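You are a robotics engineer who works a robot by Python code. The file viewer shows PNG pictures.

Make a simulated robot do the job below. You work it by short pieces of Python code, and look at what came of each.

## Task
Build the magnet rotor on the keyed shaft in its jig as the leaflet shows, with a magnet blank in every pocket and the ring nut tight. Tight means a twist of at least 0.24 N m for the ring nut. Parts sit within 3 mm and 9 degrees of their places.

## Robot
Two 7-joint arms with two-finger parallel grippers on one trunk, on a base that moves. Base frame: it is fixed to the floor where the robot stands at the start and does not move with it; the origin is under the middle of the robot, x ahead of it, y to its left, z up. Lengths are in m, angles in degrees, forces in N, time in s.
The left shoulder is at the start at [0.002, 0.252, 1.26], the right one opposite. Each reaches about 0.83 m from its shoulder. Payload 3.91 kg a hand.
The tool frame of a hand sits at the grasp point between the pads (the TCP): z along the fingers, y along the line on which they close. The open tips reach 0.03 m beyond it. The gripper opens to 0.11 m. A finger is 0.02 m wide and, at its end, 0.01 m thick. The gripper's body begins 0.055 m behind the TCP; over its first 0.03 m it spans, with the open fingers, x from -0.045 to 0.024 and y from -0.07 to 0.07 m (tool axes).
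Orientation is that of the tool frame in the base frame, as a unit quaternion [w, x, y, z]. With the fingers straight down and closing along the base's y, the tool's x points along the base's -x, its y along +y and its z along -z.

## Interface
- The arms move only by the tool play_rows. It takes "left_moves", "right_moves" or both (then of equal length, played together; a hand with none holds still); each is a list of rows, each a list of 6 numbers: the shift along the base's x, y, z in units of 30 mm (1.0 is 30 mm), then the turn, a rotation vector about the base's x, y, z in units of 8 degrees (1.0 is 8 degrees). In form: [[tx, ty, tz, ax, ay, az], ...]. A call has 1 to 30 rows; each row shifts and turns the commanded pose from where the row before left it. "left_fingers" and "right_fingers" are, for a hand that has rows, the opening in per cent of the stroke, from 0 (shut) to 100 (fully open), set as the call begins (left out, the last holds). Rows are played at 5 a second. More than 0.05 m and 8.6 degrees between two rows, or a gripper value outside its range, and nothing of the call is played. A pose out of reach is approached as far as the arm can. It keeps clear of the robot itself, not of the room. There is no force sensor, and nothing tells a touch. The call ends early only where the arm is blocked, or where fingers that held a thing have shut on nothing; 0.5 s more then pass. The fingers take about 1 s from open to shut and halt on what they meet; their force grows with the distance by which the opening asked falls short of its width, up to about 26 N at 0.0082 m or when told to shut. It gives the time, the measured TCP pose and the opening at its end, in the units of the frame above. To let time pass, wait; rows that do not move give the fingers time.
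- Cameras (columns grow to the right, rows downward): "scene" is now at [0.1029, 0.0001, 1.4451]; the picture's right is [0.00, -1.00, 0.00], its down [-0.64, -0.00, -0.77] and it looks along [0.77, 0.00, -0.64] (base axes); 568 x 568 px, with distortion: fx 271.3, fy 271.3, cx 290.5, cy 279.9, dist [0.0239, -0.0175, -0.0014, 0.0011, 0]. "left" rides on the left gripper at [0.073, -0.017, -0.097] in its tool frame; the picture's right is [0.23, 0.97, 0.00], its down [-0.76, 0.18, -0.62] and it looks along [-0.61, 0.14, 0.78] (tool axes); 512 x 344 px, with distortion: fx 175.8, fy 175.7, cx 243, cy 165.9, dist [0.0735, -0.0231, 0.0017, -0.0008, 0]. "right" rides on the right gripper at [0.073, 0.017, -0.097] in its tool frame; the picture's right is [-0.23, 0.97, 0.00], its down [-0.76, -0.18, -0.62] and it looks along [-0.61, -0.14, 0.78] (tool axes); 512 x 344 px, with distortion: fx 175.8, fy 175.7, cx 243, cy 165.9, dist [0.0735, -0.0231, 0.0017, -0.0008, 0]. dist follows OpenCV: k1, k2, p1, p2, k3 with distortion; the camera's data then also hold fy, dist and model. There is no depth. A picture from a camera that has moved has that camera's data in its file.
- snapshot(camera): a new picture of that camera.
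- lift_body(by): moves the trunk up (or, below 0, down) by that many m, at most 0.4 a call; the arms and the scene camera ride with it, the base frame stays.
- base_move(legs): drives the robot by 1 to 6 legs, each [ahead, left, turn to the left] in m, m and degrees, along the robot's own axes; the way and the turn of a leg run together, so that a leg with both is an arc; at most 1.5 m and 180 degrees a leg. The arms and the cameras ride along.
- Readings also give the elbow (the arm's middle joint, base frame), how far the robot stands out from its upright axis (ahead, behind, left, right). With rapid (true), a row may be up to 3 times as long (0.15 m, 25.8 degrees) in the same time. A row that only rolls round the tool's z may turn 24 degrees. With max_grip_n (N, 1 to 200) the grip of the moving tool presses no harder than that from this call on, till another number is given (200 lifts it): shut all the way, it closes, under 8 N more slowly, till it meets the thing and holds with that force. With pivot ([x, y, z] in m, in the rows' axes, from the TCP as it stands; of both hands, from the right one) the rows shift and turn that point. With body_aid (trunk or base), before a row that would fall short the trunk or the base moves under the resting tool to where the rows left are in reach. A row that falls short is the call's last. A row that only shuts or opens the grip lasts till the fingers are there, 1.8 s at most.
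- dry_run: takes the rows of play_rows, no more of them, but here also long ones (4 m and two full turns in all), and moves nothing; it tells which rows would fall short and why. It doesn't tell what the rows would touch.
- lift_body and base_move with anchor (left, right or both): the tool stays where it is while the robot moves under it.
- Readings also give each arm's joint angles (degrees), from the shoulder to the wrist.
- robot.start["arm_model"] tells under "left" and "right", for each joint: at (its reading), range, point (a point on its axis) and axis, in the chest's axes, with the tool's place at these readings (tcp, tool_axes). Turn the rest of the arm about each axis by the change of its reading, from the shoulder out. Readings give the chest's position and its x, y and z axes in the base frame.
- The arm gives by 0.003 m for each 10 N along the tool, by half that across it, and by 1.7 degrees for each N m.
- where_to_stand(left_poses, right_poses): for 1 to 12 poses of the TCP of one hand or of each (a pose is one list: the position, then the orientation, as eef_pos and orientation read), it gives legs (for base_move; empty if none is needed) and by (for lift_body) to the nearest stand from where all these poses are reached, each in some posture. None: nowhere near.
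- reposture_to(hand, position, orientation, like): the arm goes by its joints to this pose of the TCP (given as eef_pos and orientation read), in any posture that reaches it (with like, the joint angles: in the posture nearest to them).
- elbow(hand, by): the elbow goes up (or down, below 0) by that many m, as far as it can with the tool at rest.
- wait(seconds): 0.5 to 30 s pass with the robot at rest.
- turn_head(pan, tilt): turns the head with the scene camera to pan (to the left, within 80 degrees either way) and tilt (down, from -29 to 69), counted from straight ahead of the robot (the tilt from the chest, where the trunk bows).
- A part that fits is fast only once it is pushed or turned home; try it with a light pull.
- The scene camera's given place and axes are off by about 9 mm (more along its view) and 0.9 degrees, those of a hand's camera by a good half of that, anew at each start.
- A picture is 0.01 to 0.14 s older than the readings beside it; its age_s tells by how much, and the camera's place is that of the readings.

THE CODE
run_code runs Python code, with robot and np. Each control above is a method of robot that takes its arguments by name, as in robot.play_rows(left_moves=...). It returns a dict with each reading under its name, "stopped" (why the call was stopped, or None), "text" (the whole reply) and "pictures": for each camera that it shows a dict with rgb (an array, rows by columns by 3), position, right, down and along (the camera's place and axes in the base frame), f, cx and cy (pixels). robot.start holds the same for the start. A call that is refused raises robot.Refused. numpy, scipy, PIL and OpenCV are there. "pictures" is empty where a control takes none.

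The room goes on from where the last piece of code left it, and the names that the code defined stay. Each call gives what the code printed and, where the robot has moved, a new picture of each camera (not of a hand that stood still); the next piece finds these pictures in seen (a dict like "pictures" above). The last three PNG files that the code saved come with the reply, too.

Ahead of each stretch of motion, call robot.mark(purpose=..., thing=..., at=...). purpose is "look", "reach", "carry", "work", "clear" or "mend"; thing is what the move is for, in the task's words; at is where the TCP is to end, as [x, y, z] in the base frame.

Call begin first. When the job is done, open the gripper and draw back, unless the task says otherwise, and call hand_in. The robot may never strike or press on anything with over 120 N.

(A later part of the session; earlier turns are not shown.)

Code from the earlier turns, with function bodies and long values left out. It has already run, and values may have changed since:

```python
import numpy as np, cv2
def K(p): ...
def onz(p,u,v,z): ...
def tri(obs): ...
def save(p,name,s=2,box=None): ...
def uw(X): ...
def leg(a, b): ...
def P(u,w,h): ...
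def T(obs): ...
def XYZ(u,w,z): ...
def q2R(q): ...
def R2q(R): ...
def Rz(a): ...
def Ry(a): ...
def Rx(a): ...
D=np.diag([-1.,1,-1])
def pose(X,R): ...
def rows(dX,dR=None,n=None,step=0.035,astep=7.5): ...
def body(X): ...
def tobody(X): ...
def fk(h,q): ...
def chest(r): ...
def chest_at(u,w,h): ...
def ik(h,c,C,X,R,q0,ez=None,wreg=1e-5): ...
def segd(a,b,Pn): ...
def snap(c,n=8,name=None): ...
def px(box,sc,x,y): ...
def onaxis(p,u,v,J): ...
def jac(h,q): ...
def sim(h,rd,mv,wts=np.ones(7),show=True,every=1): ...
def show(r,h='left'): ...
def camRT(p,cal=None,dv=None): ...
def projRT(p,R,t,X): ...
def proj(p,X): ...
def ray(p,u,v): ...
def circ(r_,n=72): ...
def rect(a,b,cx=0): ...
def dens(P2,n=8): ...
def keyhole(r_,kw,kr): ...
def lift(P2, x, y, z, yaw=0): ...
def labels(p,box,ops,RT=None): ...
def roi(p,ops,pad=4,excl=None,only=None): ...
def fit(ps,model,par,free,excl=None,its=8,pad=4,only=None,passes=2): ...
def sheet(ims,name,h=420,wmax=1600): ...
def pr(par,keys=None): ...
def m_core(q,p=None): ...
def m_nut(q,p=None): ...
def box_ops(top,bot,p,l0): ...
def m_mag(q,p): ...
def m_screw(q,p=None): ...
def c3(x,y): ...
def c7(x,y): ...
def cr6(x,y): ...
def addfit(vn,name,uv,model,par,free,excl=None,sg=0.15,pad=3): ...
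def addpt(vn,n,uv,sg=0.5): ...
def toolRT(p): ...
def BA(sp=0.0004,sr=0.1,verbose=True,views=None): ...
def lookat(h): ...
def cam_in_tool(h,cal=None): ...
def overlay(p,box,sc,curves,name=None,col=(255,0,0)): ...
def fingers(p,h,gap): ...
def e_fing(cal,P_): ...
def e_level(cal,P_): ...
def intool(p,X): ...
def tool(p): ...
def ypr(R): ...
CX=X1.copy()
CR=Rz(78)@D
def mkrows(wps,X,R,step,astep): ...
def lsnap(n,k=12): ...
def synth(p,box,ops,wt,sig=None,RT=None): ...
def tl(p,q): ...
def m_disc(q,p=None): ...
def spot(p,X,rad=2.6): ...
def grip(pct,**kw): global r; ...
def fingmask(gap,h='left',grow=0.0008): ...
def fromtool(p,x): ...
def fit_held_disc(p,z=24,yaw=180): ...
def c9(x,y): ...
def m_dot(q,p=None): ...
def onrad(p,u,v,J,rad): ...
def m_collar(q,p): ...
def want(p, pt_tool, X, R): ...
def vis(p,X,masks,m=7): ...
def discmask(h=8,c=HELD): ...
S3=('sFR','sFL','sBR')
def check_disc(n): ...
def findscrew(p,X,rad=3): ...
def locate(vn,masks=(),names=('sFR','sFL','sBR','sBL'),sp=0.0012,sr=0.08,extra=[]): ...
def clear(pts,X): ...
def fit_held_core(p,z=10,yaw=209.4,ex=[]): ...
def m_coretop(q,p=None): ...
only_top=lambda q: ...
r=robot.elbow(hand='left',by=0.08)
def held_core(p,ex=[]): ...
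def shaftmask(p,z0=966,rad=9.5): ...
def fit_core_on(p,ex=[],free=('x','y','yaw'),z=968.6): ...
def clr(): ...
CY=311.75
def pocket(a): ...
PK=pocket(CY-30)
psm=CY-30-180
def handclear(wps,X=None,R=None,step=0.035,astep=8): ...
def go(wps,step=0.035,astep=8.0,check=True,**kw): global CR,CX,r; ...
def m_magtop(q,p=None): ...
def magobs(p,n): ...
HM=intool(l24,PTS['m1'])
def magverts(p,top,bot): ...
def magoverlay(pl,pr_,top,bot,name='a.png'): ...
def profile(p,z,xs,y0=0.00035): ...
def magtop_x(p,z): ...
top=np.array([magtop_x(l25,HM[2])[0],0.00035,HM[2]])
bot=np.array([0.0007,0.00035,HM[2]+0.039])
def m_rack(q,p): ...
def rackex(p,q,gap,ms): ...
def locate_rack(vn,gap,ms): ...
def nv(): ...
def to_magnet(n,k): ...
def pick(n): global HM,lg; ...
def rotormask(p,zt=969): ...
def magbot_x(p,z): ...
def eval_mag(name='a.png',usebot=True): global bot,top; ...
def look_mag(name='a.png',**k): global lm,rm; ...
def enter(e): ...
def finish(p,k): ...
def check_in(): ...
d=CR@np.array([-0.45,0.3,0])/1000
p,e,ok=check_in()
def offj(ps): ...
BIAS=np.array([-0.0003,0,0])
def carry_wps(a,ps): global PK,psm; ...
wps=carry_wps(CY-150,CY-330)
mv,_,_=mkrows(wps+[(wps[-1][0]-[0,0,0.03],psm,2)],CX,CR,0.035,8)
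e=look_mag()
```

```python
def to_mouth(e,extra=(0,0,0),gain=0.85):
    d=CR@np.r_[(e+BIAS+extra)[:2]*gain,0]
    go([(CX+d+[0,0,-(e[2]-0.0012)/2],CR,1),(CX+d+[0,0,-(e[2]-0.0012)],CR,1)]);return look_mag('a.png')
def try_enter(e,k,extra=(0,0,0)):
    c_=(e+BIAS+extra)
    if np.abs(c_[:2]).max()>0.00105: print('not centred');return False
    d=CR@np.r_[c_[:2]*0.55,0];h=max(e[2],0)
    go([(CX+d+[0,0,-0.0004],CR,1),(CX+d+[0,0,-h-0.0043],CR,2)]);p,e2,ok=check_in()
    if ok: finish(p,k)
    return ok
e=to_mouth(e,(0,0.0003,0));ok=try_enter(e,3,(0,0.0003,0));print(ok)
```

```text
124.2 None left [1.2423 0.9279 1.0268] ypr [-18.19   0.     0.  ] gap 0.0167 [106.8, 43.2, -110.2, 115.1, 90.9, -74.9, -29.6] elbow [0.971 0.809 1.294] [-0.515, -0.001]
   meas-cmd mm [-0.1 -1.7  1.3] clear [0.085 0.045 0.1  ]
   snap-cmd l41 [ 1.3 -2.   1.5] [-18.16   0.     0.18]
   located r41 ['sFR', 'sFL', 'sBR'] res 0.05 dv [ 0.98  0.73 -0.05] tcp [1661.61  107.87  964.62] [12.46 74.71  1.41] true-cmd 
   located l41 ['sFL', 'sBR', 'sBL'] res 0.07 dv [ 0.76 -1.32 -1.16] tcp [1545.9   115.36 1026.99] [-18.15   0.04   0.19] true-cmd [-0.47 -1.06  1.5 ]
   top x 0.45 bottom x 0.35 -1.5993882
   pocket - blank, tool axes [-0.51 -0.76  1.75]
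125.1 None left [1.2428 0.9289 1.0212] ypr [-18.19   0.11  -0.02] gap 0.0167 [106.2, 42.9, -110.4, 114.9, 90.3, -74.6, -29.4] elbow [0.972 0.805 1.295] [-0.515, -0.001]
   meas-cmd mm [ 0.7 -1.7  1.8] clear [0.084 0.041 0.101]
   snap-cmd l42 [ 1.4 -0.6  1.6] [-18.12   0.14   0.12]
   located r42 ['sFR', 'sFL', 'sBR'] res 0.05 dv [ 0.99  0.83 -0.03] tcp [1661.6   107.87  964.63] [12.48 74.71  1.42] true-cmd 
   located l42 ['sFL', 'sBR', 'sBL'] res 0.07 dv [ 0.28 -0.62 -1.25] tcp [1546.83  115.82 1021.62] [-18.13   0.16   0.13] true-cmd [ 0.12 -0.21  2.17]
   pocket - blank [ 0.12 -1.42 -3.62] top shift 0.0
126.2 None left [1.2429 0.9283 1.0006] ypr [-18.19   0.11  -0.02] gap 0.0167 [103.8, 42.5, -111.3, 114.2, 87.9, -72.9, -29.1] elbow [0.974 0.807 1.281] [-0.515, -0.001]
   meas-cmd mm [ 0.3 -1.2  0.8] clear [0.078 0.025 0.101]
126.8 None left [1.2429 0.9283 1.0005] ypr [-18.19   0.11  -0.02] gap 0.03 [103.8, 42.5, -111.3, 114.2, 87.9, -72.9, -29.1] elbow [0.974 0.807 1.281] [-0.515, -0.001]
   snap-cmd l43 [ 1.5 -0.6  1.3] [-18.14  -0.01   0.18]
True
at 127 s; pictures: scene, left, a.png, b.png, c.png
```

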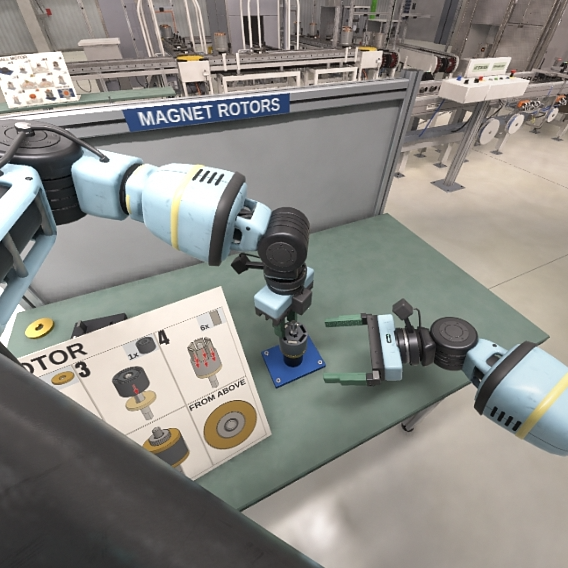

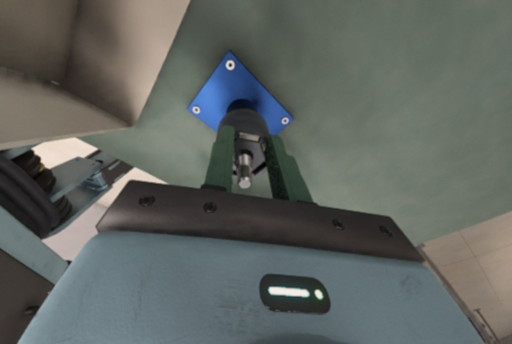

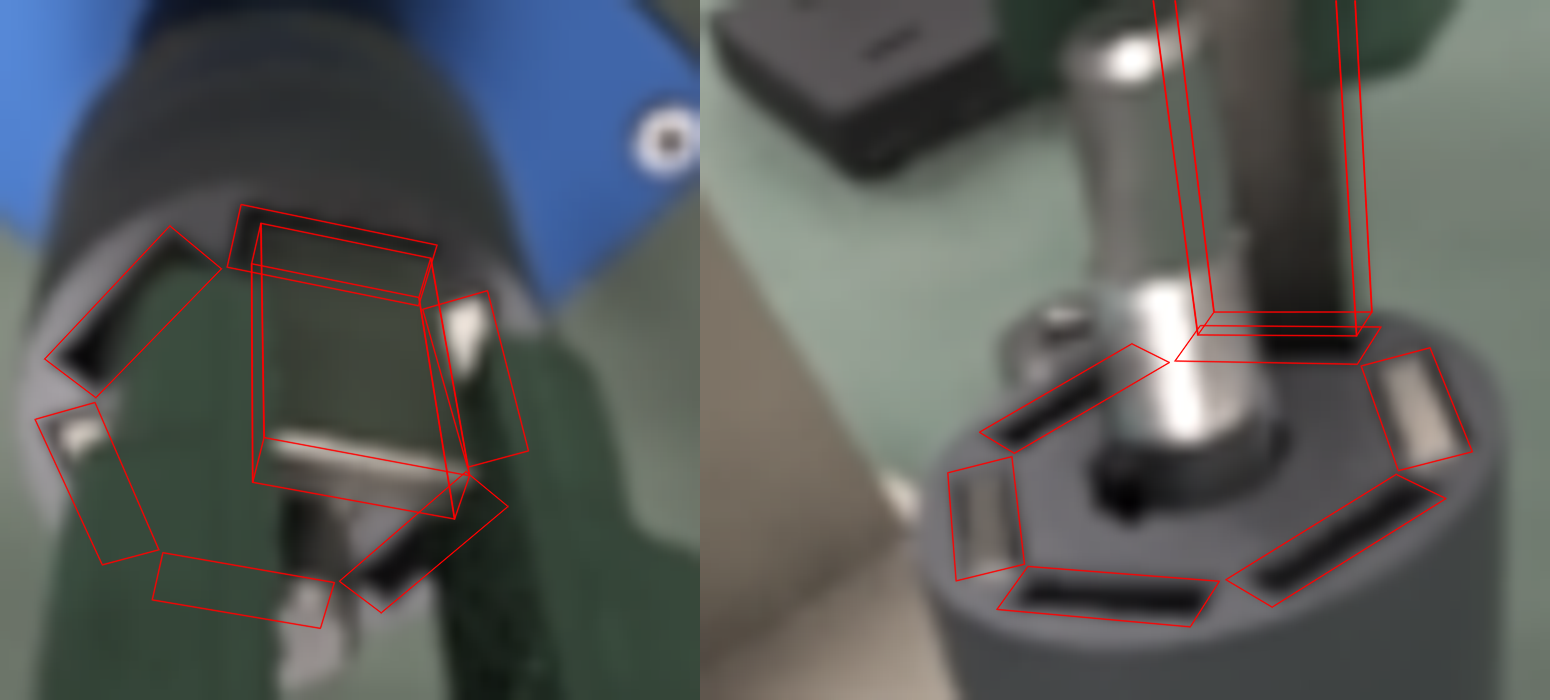

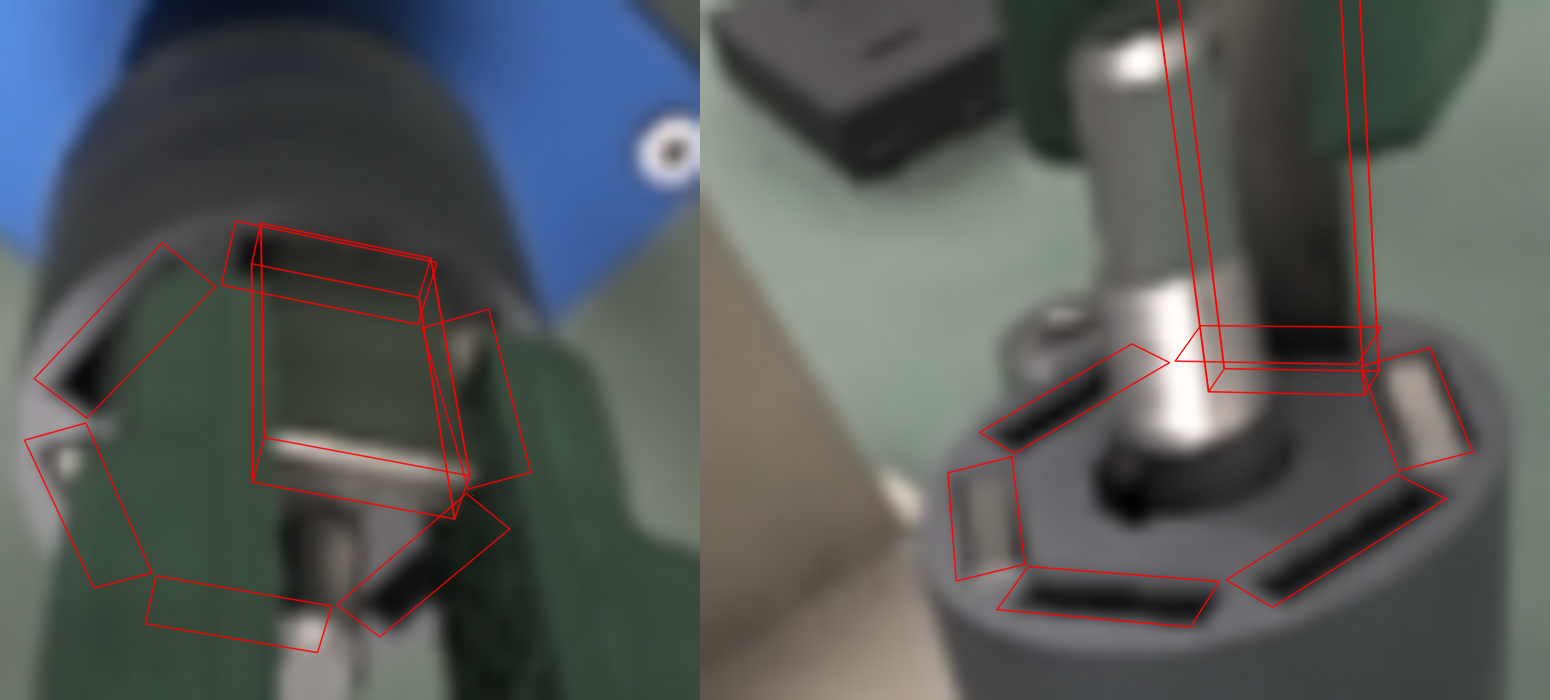

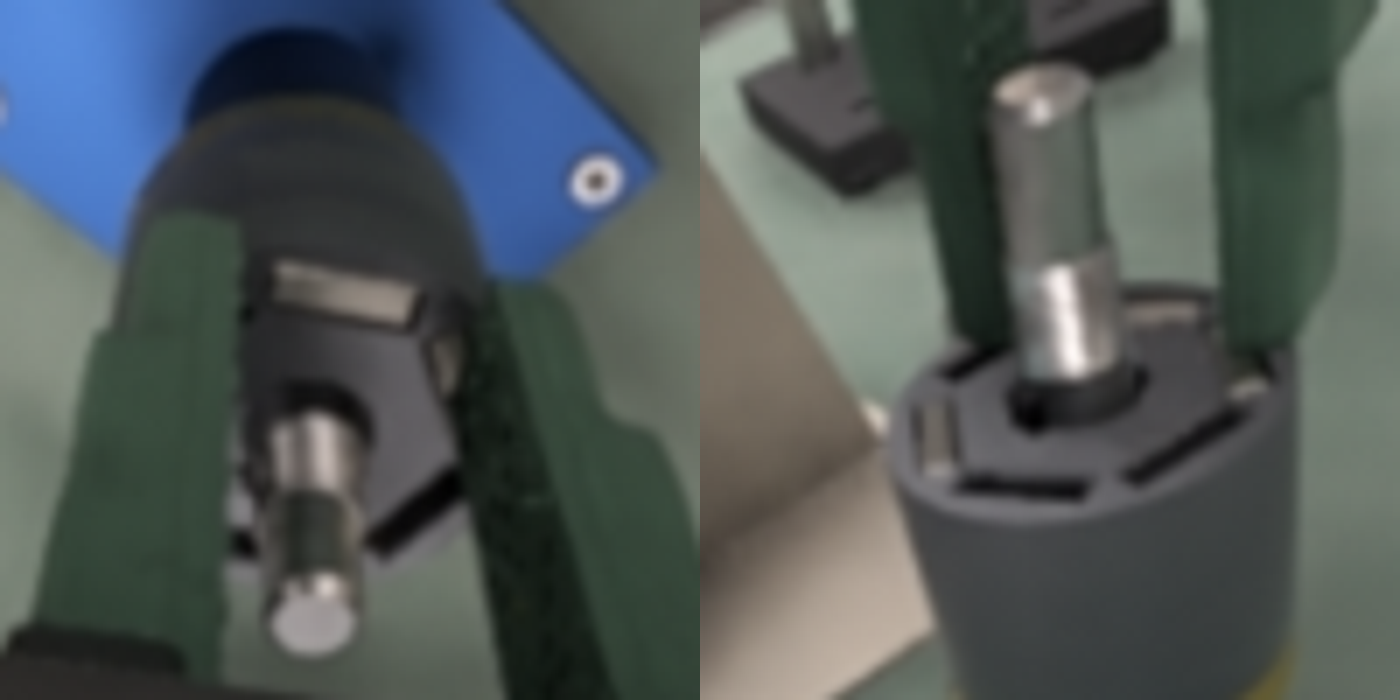

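```python
def carry_wps(a,ps,zt=1.078):
    global PK,psm
    PK=pocket(a);psm=ps;f=lambda t:33.7+(ps-33.7)*t
    b=np.array([HM[0]+0.0006,0.00035,HM[2]+0.039]);Xh=PK+[0,0,0.005]-Rz(ps)@D@b-offj(ps)
    return [(CX+[0,0,0.02],33.7,2),(CX+[0,0,0.06],33.7,1),(XYZ(1.13,0.76,1.05),f(.5)),(XYZ(1.245,0.83,zt-.004),f(.8)),(np.r_[Xh[:2],zt],ps),(Xh,ps,3)]
OFFR=np.array([0.8,-2.0,-0.8])/1000
go(to_magnet('m6',4));pick('m6')
wps=carry_wps(CY+30,CY-330);print(handclear(wps+[(wps[-1][0]-[0,0,0.03],psm,2)]).min())
robot.mark(purpose="carry",thing="magnet blank 4",at=[PK[0],PK[1],1.002])
go(wps);e=look_mag(usebot=False)
```

```text
131.1 None left [0.8292 0.6881 0.9444] ypr [33.46 -0.19 -0.18] gap 0.03 [106.3, 103.9, -119.0, 96.0, 85.8, -70.8, -55.0] elbow [0.654 0.918 1.238] [-0.515, -0.001]
   meas-cmd mm [ 1.  -1.6  1.6] clear [0.05  0.099 0.272]
   snap-cmd l44 [ 1.2 -1.   0.2] [33.49 -0.33 -0.17]
   rack l44 rms 3.9 dv [ 0.34  0.69 -0.92] true-cmd [ 0.95 -0.79  1.32]
   blank in tool [ 0.9  -1.24 38.44] by rack [ 1.01 -0.81 38.44]
132.0 None left [0.8297 0.6907 0.9222] ypr [33.35 -0.19 -0.18] gap 0.03 [107.5, 103.1, -123.7, 95.1, 85.5, -67.3, -54.8] elbow [0.657 0.919 1.236] [-0.515, -0.001]
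   meas-cmd mm [ 3.  -1.5 -0.7] clear [0.048 0.096 0.27 ]
132.5 None left [0.8299 0.6903 0.9223] ypr [33.35 -0.19 -0.18] gap 0.017 [107.5, 103.1, -123.7, 95.1, 85.5, -67.3, -54.8] elbow [0.657 0.919 1.236] [-0.515, -0.001]
   snap-cmd l45 [ 1.3 -2.2  0.7] [33.53 -0.3  -0.17]
   rack l45 rms 4.28 dv [ 0.67  0.74 -0.36] true-cmd [ 1.11 -1.49  1.41]
   held [-0.27  1.34 18.59] (np.float64(-0.0005000000000000508), np.float64(0.004399999999999973))
0.041
137.7 None left [1.266  0.9644 1.0302] ypr [-18.3    0.13   0.09] gap 0.017 [105.8, 37.0, -108.1, 114.7, 91.2, -75.6, -23.7] elbow [1.006 0.815 1.297] [-0.515, -0.001]
   meas-cmd mm [1.6 0.6 0.1] clear [0.086 0.051 0.119]
   snap-cmd l46 [ 1.7 -0.2  0.1] [-18.16   0.15   0.21]
   located r46 ['sFR', 'sFL', 'sBR'] res 0.06 dv [ 0.76  1.15 -0.15] tcp [1661.88  107.79  964.76] [12.49 74.69  1.44] true-cmd 
   located l46 ['sFL', 'sBR', 'sBL'] res 0.11 dv [ 0.56 -1.35 -1.4 ] tcp [1586.4   102.61 1030.39] [-18.21   0.19   0.22] true-cmd [-0.23  0.5   0.29]
   top x -0.5 bottom x -2.75 -0.38292074
   pocket - blank, tool axes [ 0.52 -1.38  4.39]
at 138 s; pictures: scene, left, a.png
```

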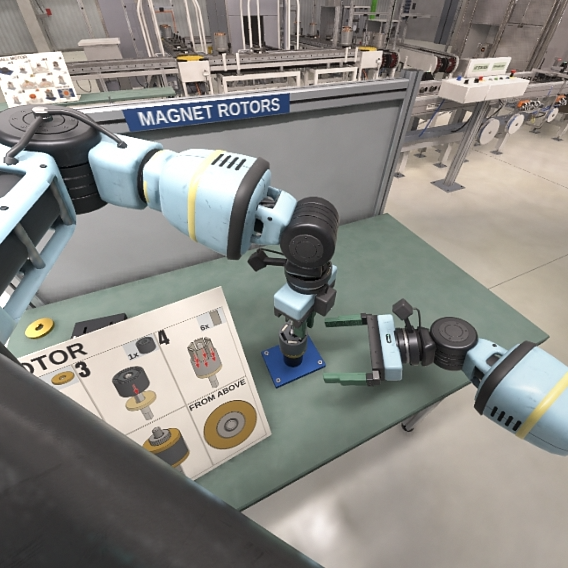

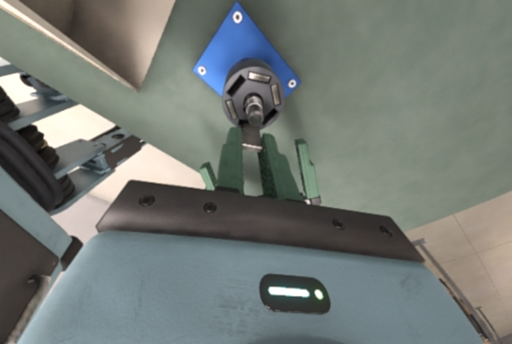

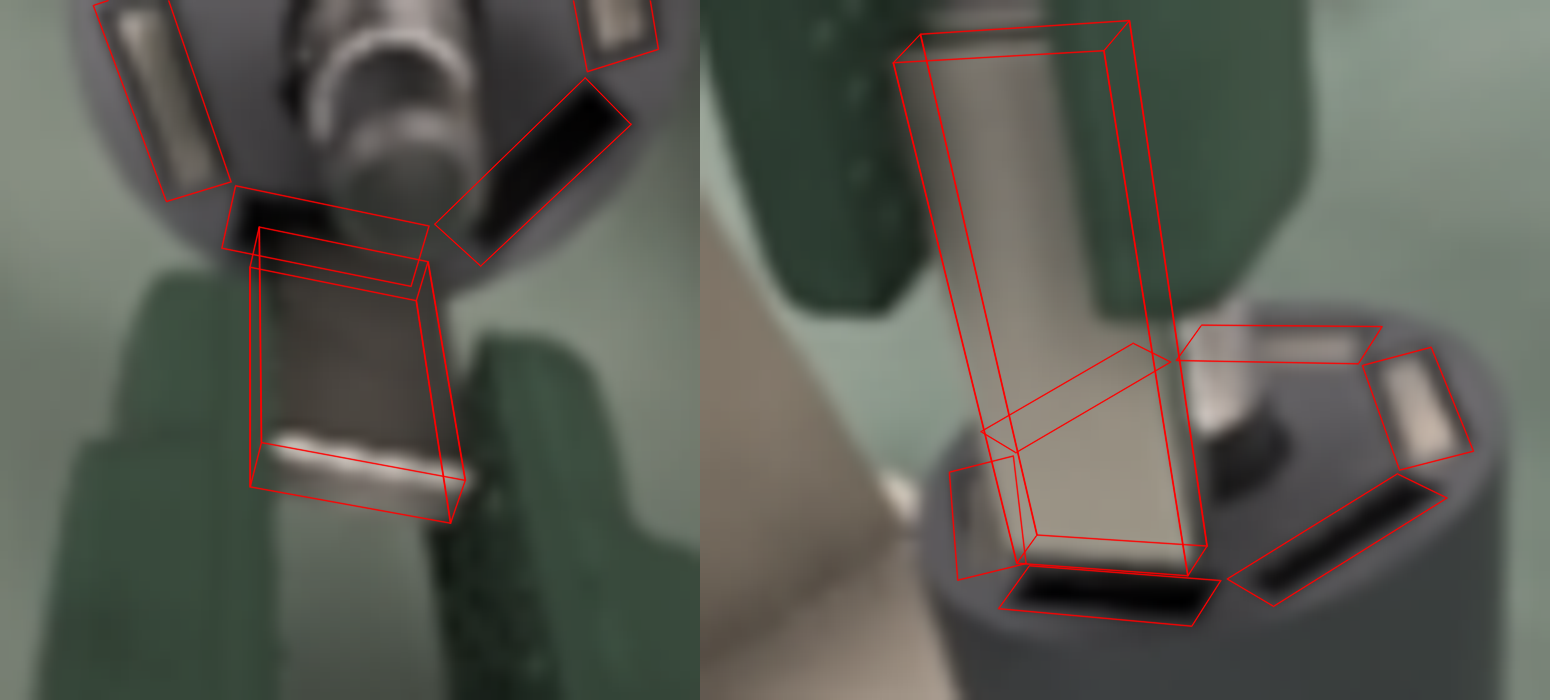

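```python
ex=(0.0001,0.0004,0)
d=CR@np.r_[(e+BIAS+ex)[:2]*0.7,0]
go([(CX+d+[0,0,-(e[2]-0.0012)/2],CR,1),(CX+d+[0,0,-(e[2]-0.0012)],CR,1)]);e=look_mag('a.png',usebot=False)
ok=try_enter(e,4,ex);print(ok)
```

```text
138.4 None left [1.2646 0.9648 1.0256] ypr [-18.3    0.13   0.09] gap 0.017 [105.5, 37.1, -108.4, 115.0, 90.7, -75.3, -23.4] elbow [1.006 0.816 1.295] [-0.515, -0.001]
   meas-cmd mm [ 1.2 -0.  -1.3] clear [0.085 0.047 0.118]
   snap-cmd l47 [ 1.2 -0.4  0.4] [-18.17   0.05   0.15]
   located r47 ['sFR', 'sFL', 'sBR'] res 0.07 dv [ 0.97  0.81 -0.19] tcp [1661.74  107.89  964.8 ] [12.43 74.72  1.39] true-cmd 
   located l47 ['sFL', 'sBR', 'sBL'] res 0.18 dv [ 0.7  -1.3  -1.19] tcp [1585.62  102.03 1027.36] [-18.21   0.09   0.18] true-cmd [-0.59  0.5   0.46]
   top x -0.5 bottom x 0.05 -0.39881516
   pocket - blank, tool axes [ 0.08 -0.53  1.37]
139.5 None left [1.2644 0.9655 1.0218] ypr [-18.3    0.24   0.08] gap 0.017 [105.0, 37.0, -108.6, 114.9, 90.1, -75.0, -23.2] elbow [1.006 0.815 1.29 ] [-0.515, -0.001]
   meas-cmd mm [ 1.5 -0.5  0.6] clear [0.083 0.044 0.118]
   snap-cmd l48 [ 2.2 -0.4  0.9] [-18.18   0.13   0.26]
   located r48 ['sFR', 'sFL', 'sBR'] res 0.06 dv [ 0.98  0.77 -0.19] tcp [1661.73  107.89  964.81] [12.47 74.72  1.41] true-cmd 
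   located l48 ['sFL', 'sBR', 'sBL'] res 0.15 dv [-0.25 -0.96 -2.3 ] tcp [1586.24  101.02 1023.27] [-18.2    0.17   0.27] true-cmd [-0.01 -0.42  2.03]
   pocket - blank [ 0.91  0.16 -2.72] top shift 0.0
140.4 None left [1.2633 0.9665 0.9996] ypr [-18.3    0.26   0.19] gap 0.017 [103.3, 36.3, -110.8, 114.4, 87.7, -72.5, -22.7] elbow [1.012 0.815 1.285] [-0.515, -0.001]
   meas-cmd mm [ 1.3 -2.  -0.4] clear [0.079 0.028 0.117]
140.9 None left [1.2631 0.9668 0.9997] ypr [-18.3    0.26   0.19] gap 0.0301 [103.3, 36.3, -110.8, 114.4, 87.7, -72.6, -22.7] elbow [1.012 0.815 1.285] [-0.515, -0.001]
   snap-cmd l49 [ 1.3 -2.   0.8] [-18.23   0.23   0.29]
True
at 141 s; pictures: scene, left, a.png, b.png, c.png
```

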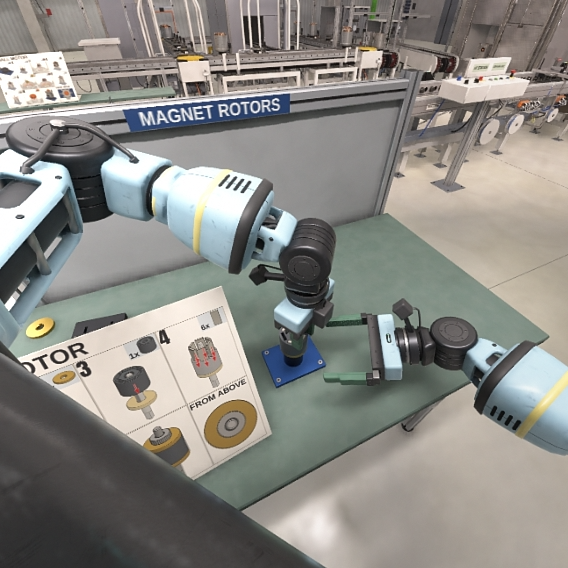

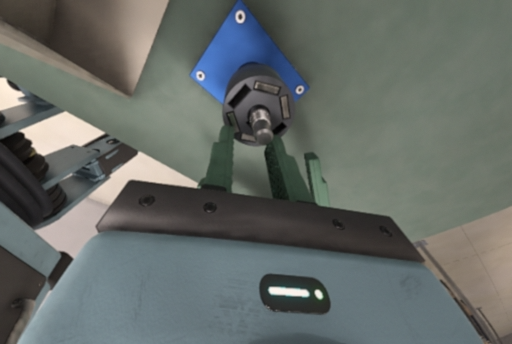

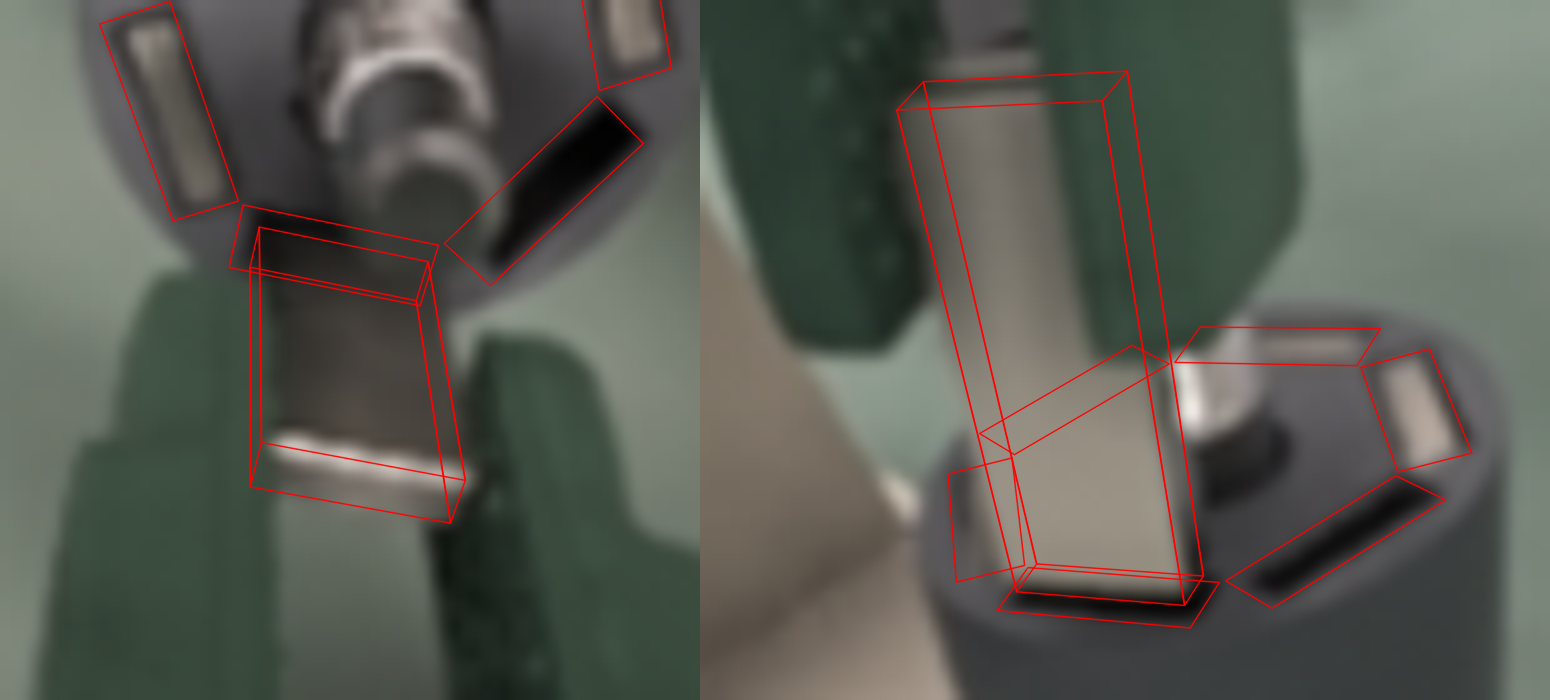

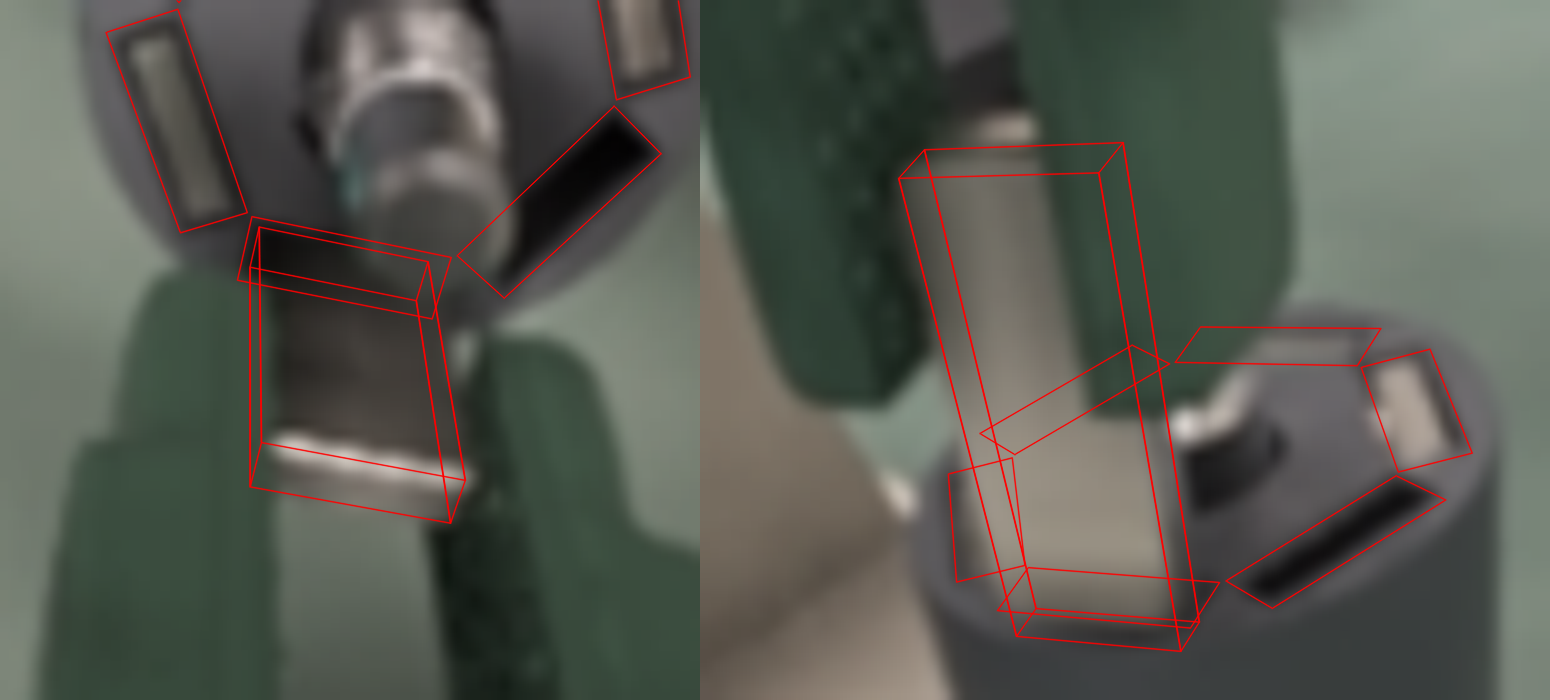

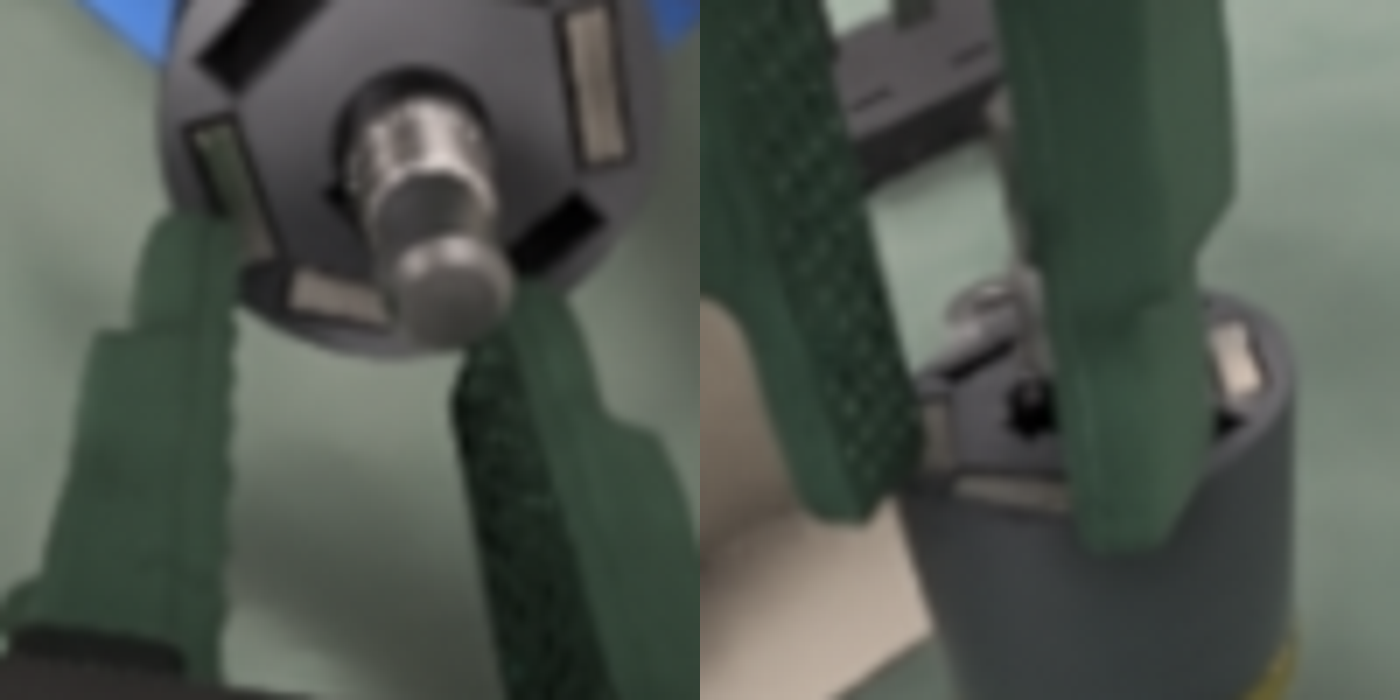

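```python
go(to_magnet('m4',5));pick('m4')
wps=carry_wps(CY+90,CY+90-360);wps[3]=(XYZ(1.275,0.83,1.07),wps[3][1]);wps[4]=(np.r_[wps[4][0][:2],1.066],wps[4][1])
hc=handclear(wps+[(wps[-1][0]-[0,0,0.03],psm,2)]);print(hc)
assert hc.min()>0.02
robot.mark(purpose="carry",thing="magnet blank 5",at=[PK[0],PK[1],1.002])
go(wps);e=look_mag(usebot=False)
```

```text
145.8 None left [0.8234 0.7318 0.9419] ypr [33.72 -0.33 -0.1 ] gap 0.0301 [108.2, 111.4, -119.6, 106.3, 80.5, -73.0, -50.9] elbow [0.63  0.952 1.227] [-0.515, -0.001]
   meas-cmd mm [ 0.3 -0.9 -0.9] clear [0.047 0.076 0.228]
   snap-cmd l50 [ 0.1 -0.9  0.4] [33.52 -0.29 -0.02]
   rack l50 rms 3.74 dv [0.3  0.47 0.55] true-cmd [ 0.33 -0.14  0.23]
   blank in tool [ 0.51 -1.89 37.22] by rack [ 0.82 -1.79 37.22]
146.6 None left [0.8233 0.734  0.9235] ypr [33.72 -0.22 -0.07] gap 0.0301 [107.3, 110.3, -122.5, 105.5, 80.0, -69.2, -50.3] elbow [0.634 0.951 1.229] [-0.515, -0.001]
   meas-cmd mm [ 0.9 -0.5 -0.6] clear [0.047 0.075 0.226]
147.1 None left [0.8232 0.7339 0.9236] ypr [33.72 -0.22 -0.07] gap 0.0171 [107.3, 110.3, -122.5, 105.5, 80.0, -69.2, -50.3] elbow [0.634 0.951 1.229] [-0.515, -0.001]
   snap-cmd l51 [-0.2 -0.9  1. ] [33.72 -0.08 -0.03]
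   rack l51 rms 3.28 dv [-0.15 -0.12  1.  ] true-cmd [ 0.26 -0.59  0.17]
   held [-0.15  0.73 18.44] (np.float64(-0.00025000000000005226), np.float64(0.004299999999999974))
[0.125 0.125 0.125 0.126 0.135 0.133 0.127 0.107 0.088 0.077 0.077 0.08
 0.084 0.085 0.075 0.074 0.079 0.082 0.062 0.052 0.046 0.045 0.043 0.037
 0.033 0.029 0.026]
152.5 None left [1.2769 0.9472 1.0291] ypr [41.47 -0.36 -0.01] gap 0.0171 [105.9, 36.8, -108.7, 110.8, 92.2, -75.0, 32.1] elbow [1.006 0.818 1.298] [-0.515, -0.001]
   meas-cmd mm [ 2.2 -1.6 -0.8] clear [0.087 0.056 0.13 ]
   snap-cmd l52 [ 2.  -1.1  0.8] [41.69 -0.42  0.05]
   located r52 ['sFR', 'sFL', 'sBR'] res 0.06 dv [ 0.76  0.96 -0.12] tcp [1661.69  107.77  964.77] [12.5  74.7   1.43] true-cmd 
   located l52 ['sFR', 'sFL', 'sBL'] res 0.15 dv [ 0.67 -1.6  -1.16] tcp [1583.27  122.08 1030.59] [41.66 -0.37  0.05] true-cmd [ 0.33 -2.43  0.65]
   top x -0.25 bottom x -0.05 -0.5723168
   pocket - blank, tool axes [1.45 1.23 4.74]
at 153 s; pictures: scene, left, a.png
```

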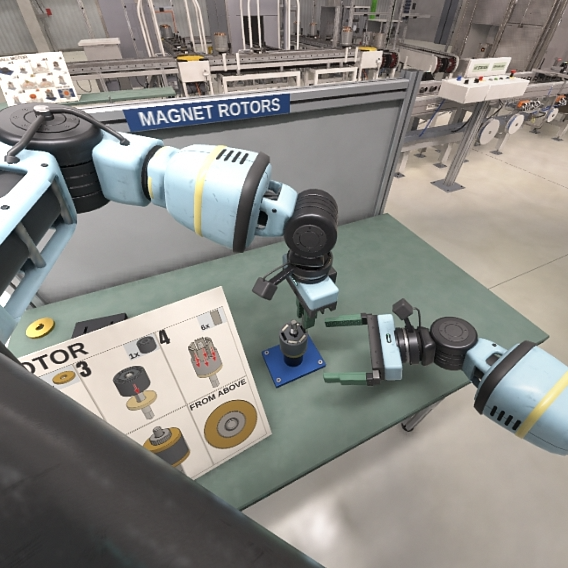

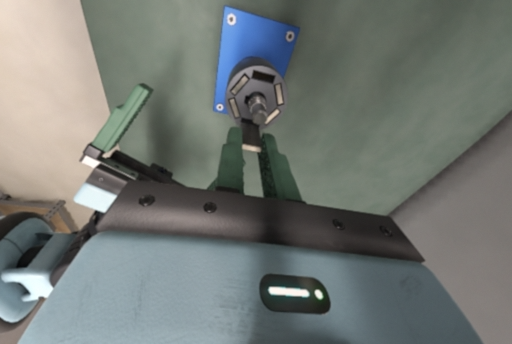

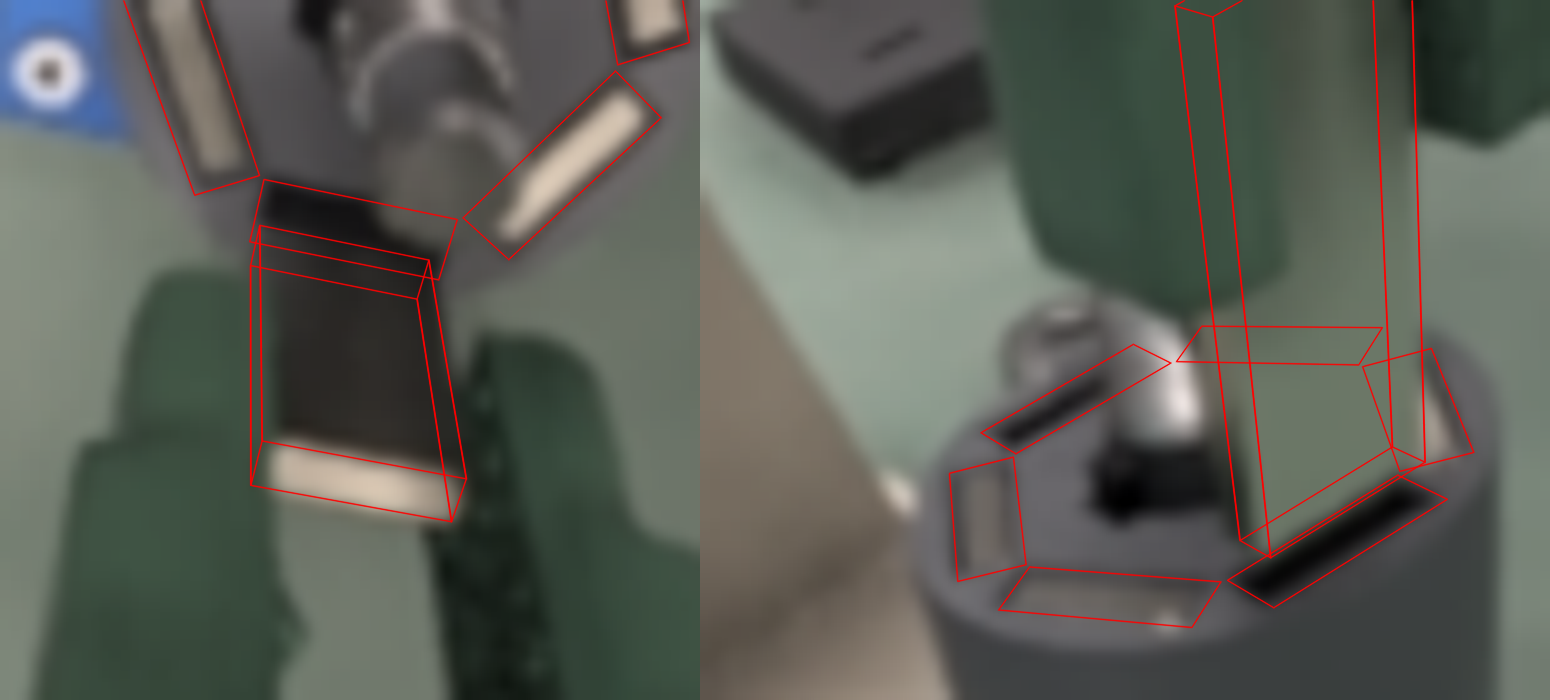

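```python
ex=(0.0001,0.0,0)
d=CR@np.r_[(e+BIAS+ex)[:2]*0.65,0]
go([(CX+d+[0,0,-(e[2]-0.0012)/2],CR,1),(CX+d+[0,0,-(e[2]-0.0012)],CR,1)]);e=look_mag('a.png',usebot=False)
ok=try_enter(e,5,ex);print(ok)
```

```text
153.2 None left [1.2749 0.9446 1.0272] ypr [41.58 -0.32 -0.12] gap 0.0171 [105.6, 37.1, -108.9, 110.7, 91.9, -74.8, 31.9] elbow [1.005 0.816 1.297] [-0.515, -0.001]
   meas-cmd mm [ 0.1 -1.1  0.8] clear [0.086 0.053 0.128]
   snap-cmd l53 [-0.  -1.2  1.1] [41.69 -0.38  0.17]
   located r53 ['sFR', 'sFL', 'sBR'] res 0.05 dv [ 0.98  0.89 -0.06] tcp [1661.66  107.88  964.62] [12.48 74.71  1.43] true-cmd 
   located l53 ['sFR', 'sFL', 'sBL'] res 0.19 dv [-0.06 -0.3  -1.27] tcp [1581.27  122.48 1028.33] [41.68 -0.37  0.16] true-cmd [-0.54 -2.09  1.93]
   top x -0.25 bottom x 0.35 -0.26652125
   pocket - blank, tool axes [ 0.2  -0.51  2.49]
154.1 None left [1.2757 0.9455 1.0203] ypr [41.58 -0.21 -0.08] gap 0.0171 [105.9, 36.7, -110.3, 110.5, 91.8, -73.5, 32.0] elbow [1.008 0.816 1.294] [-0.515, -0.001]
   meas-cmd mm [ 1.1 -1.   0.7] clear [0.086 0.05  0.129]
   snap-cmd l54 [ 0.5 -1.9  1.7] [41.66 -0.21  0.09]
   located r54 ['sFR', 'sFL', 'sBR'] res 0.01 dv [ 0.88  0.89 -0.24] tcp [1661.66  107.69  964.71] [12.46 74.72  1.4 ] true-cmd 
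   located l54 ['sFR', 'sFL', 'sBL'] res 0.12 dv [ 0.96 -0.4  -0.36] tcp [1581.38  122.62 1021.33] [41.68 -0.21  0.09] true-cmd [-0.61 -1.75  1.71]
   pocket - blank [ 0.18 -0.46 -4.52] top shift 0.0
155.0 None left [1.275  0.9464 1.0019] ypr [41.58 -0.32 -0.12] gap 0.0171 [103.8, 36.4, -111.1, 110.0, 89.6, -72.0, 32.4] elbow [1.011 0.816 1.285] [-0.515, -0.001]
   meas-cmd mm [ 1.2 -2.2  1.6] clear [0.081 0.037 0.128]
155.5 None left [1.2749 0.9465 1.0018] ypr [41.58 -0.32 -0.12] gap 0.0299 [103.8, 36.4, -111.1, 110.0, 89.5, -72.0, 32.4] elbow [1.011 0.816 1.285] [-0.515, -0.001]
   snap-cmd l55 [ 2.  -2.   2.6] [41.74 -0.27  0.01]
True
at 156 s; pictures: scene, left, a.png, b.png, c.png
```

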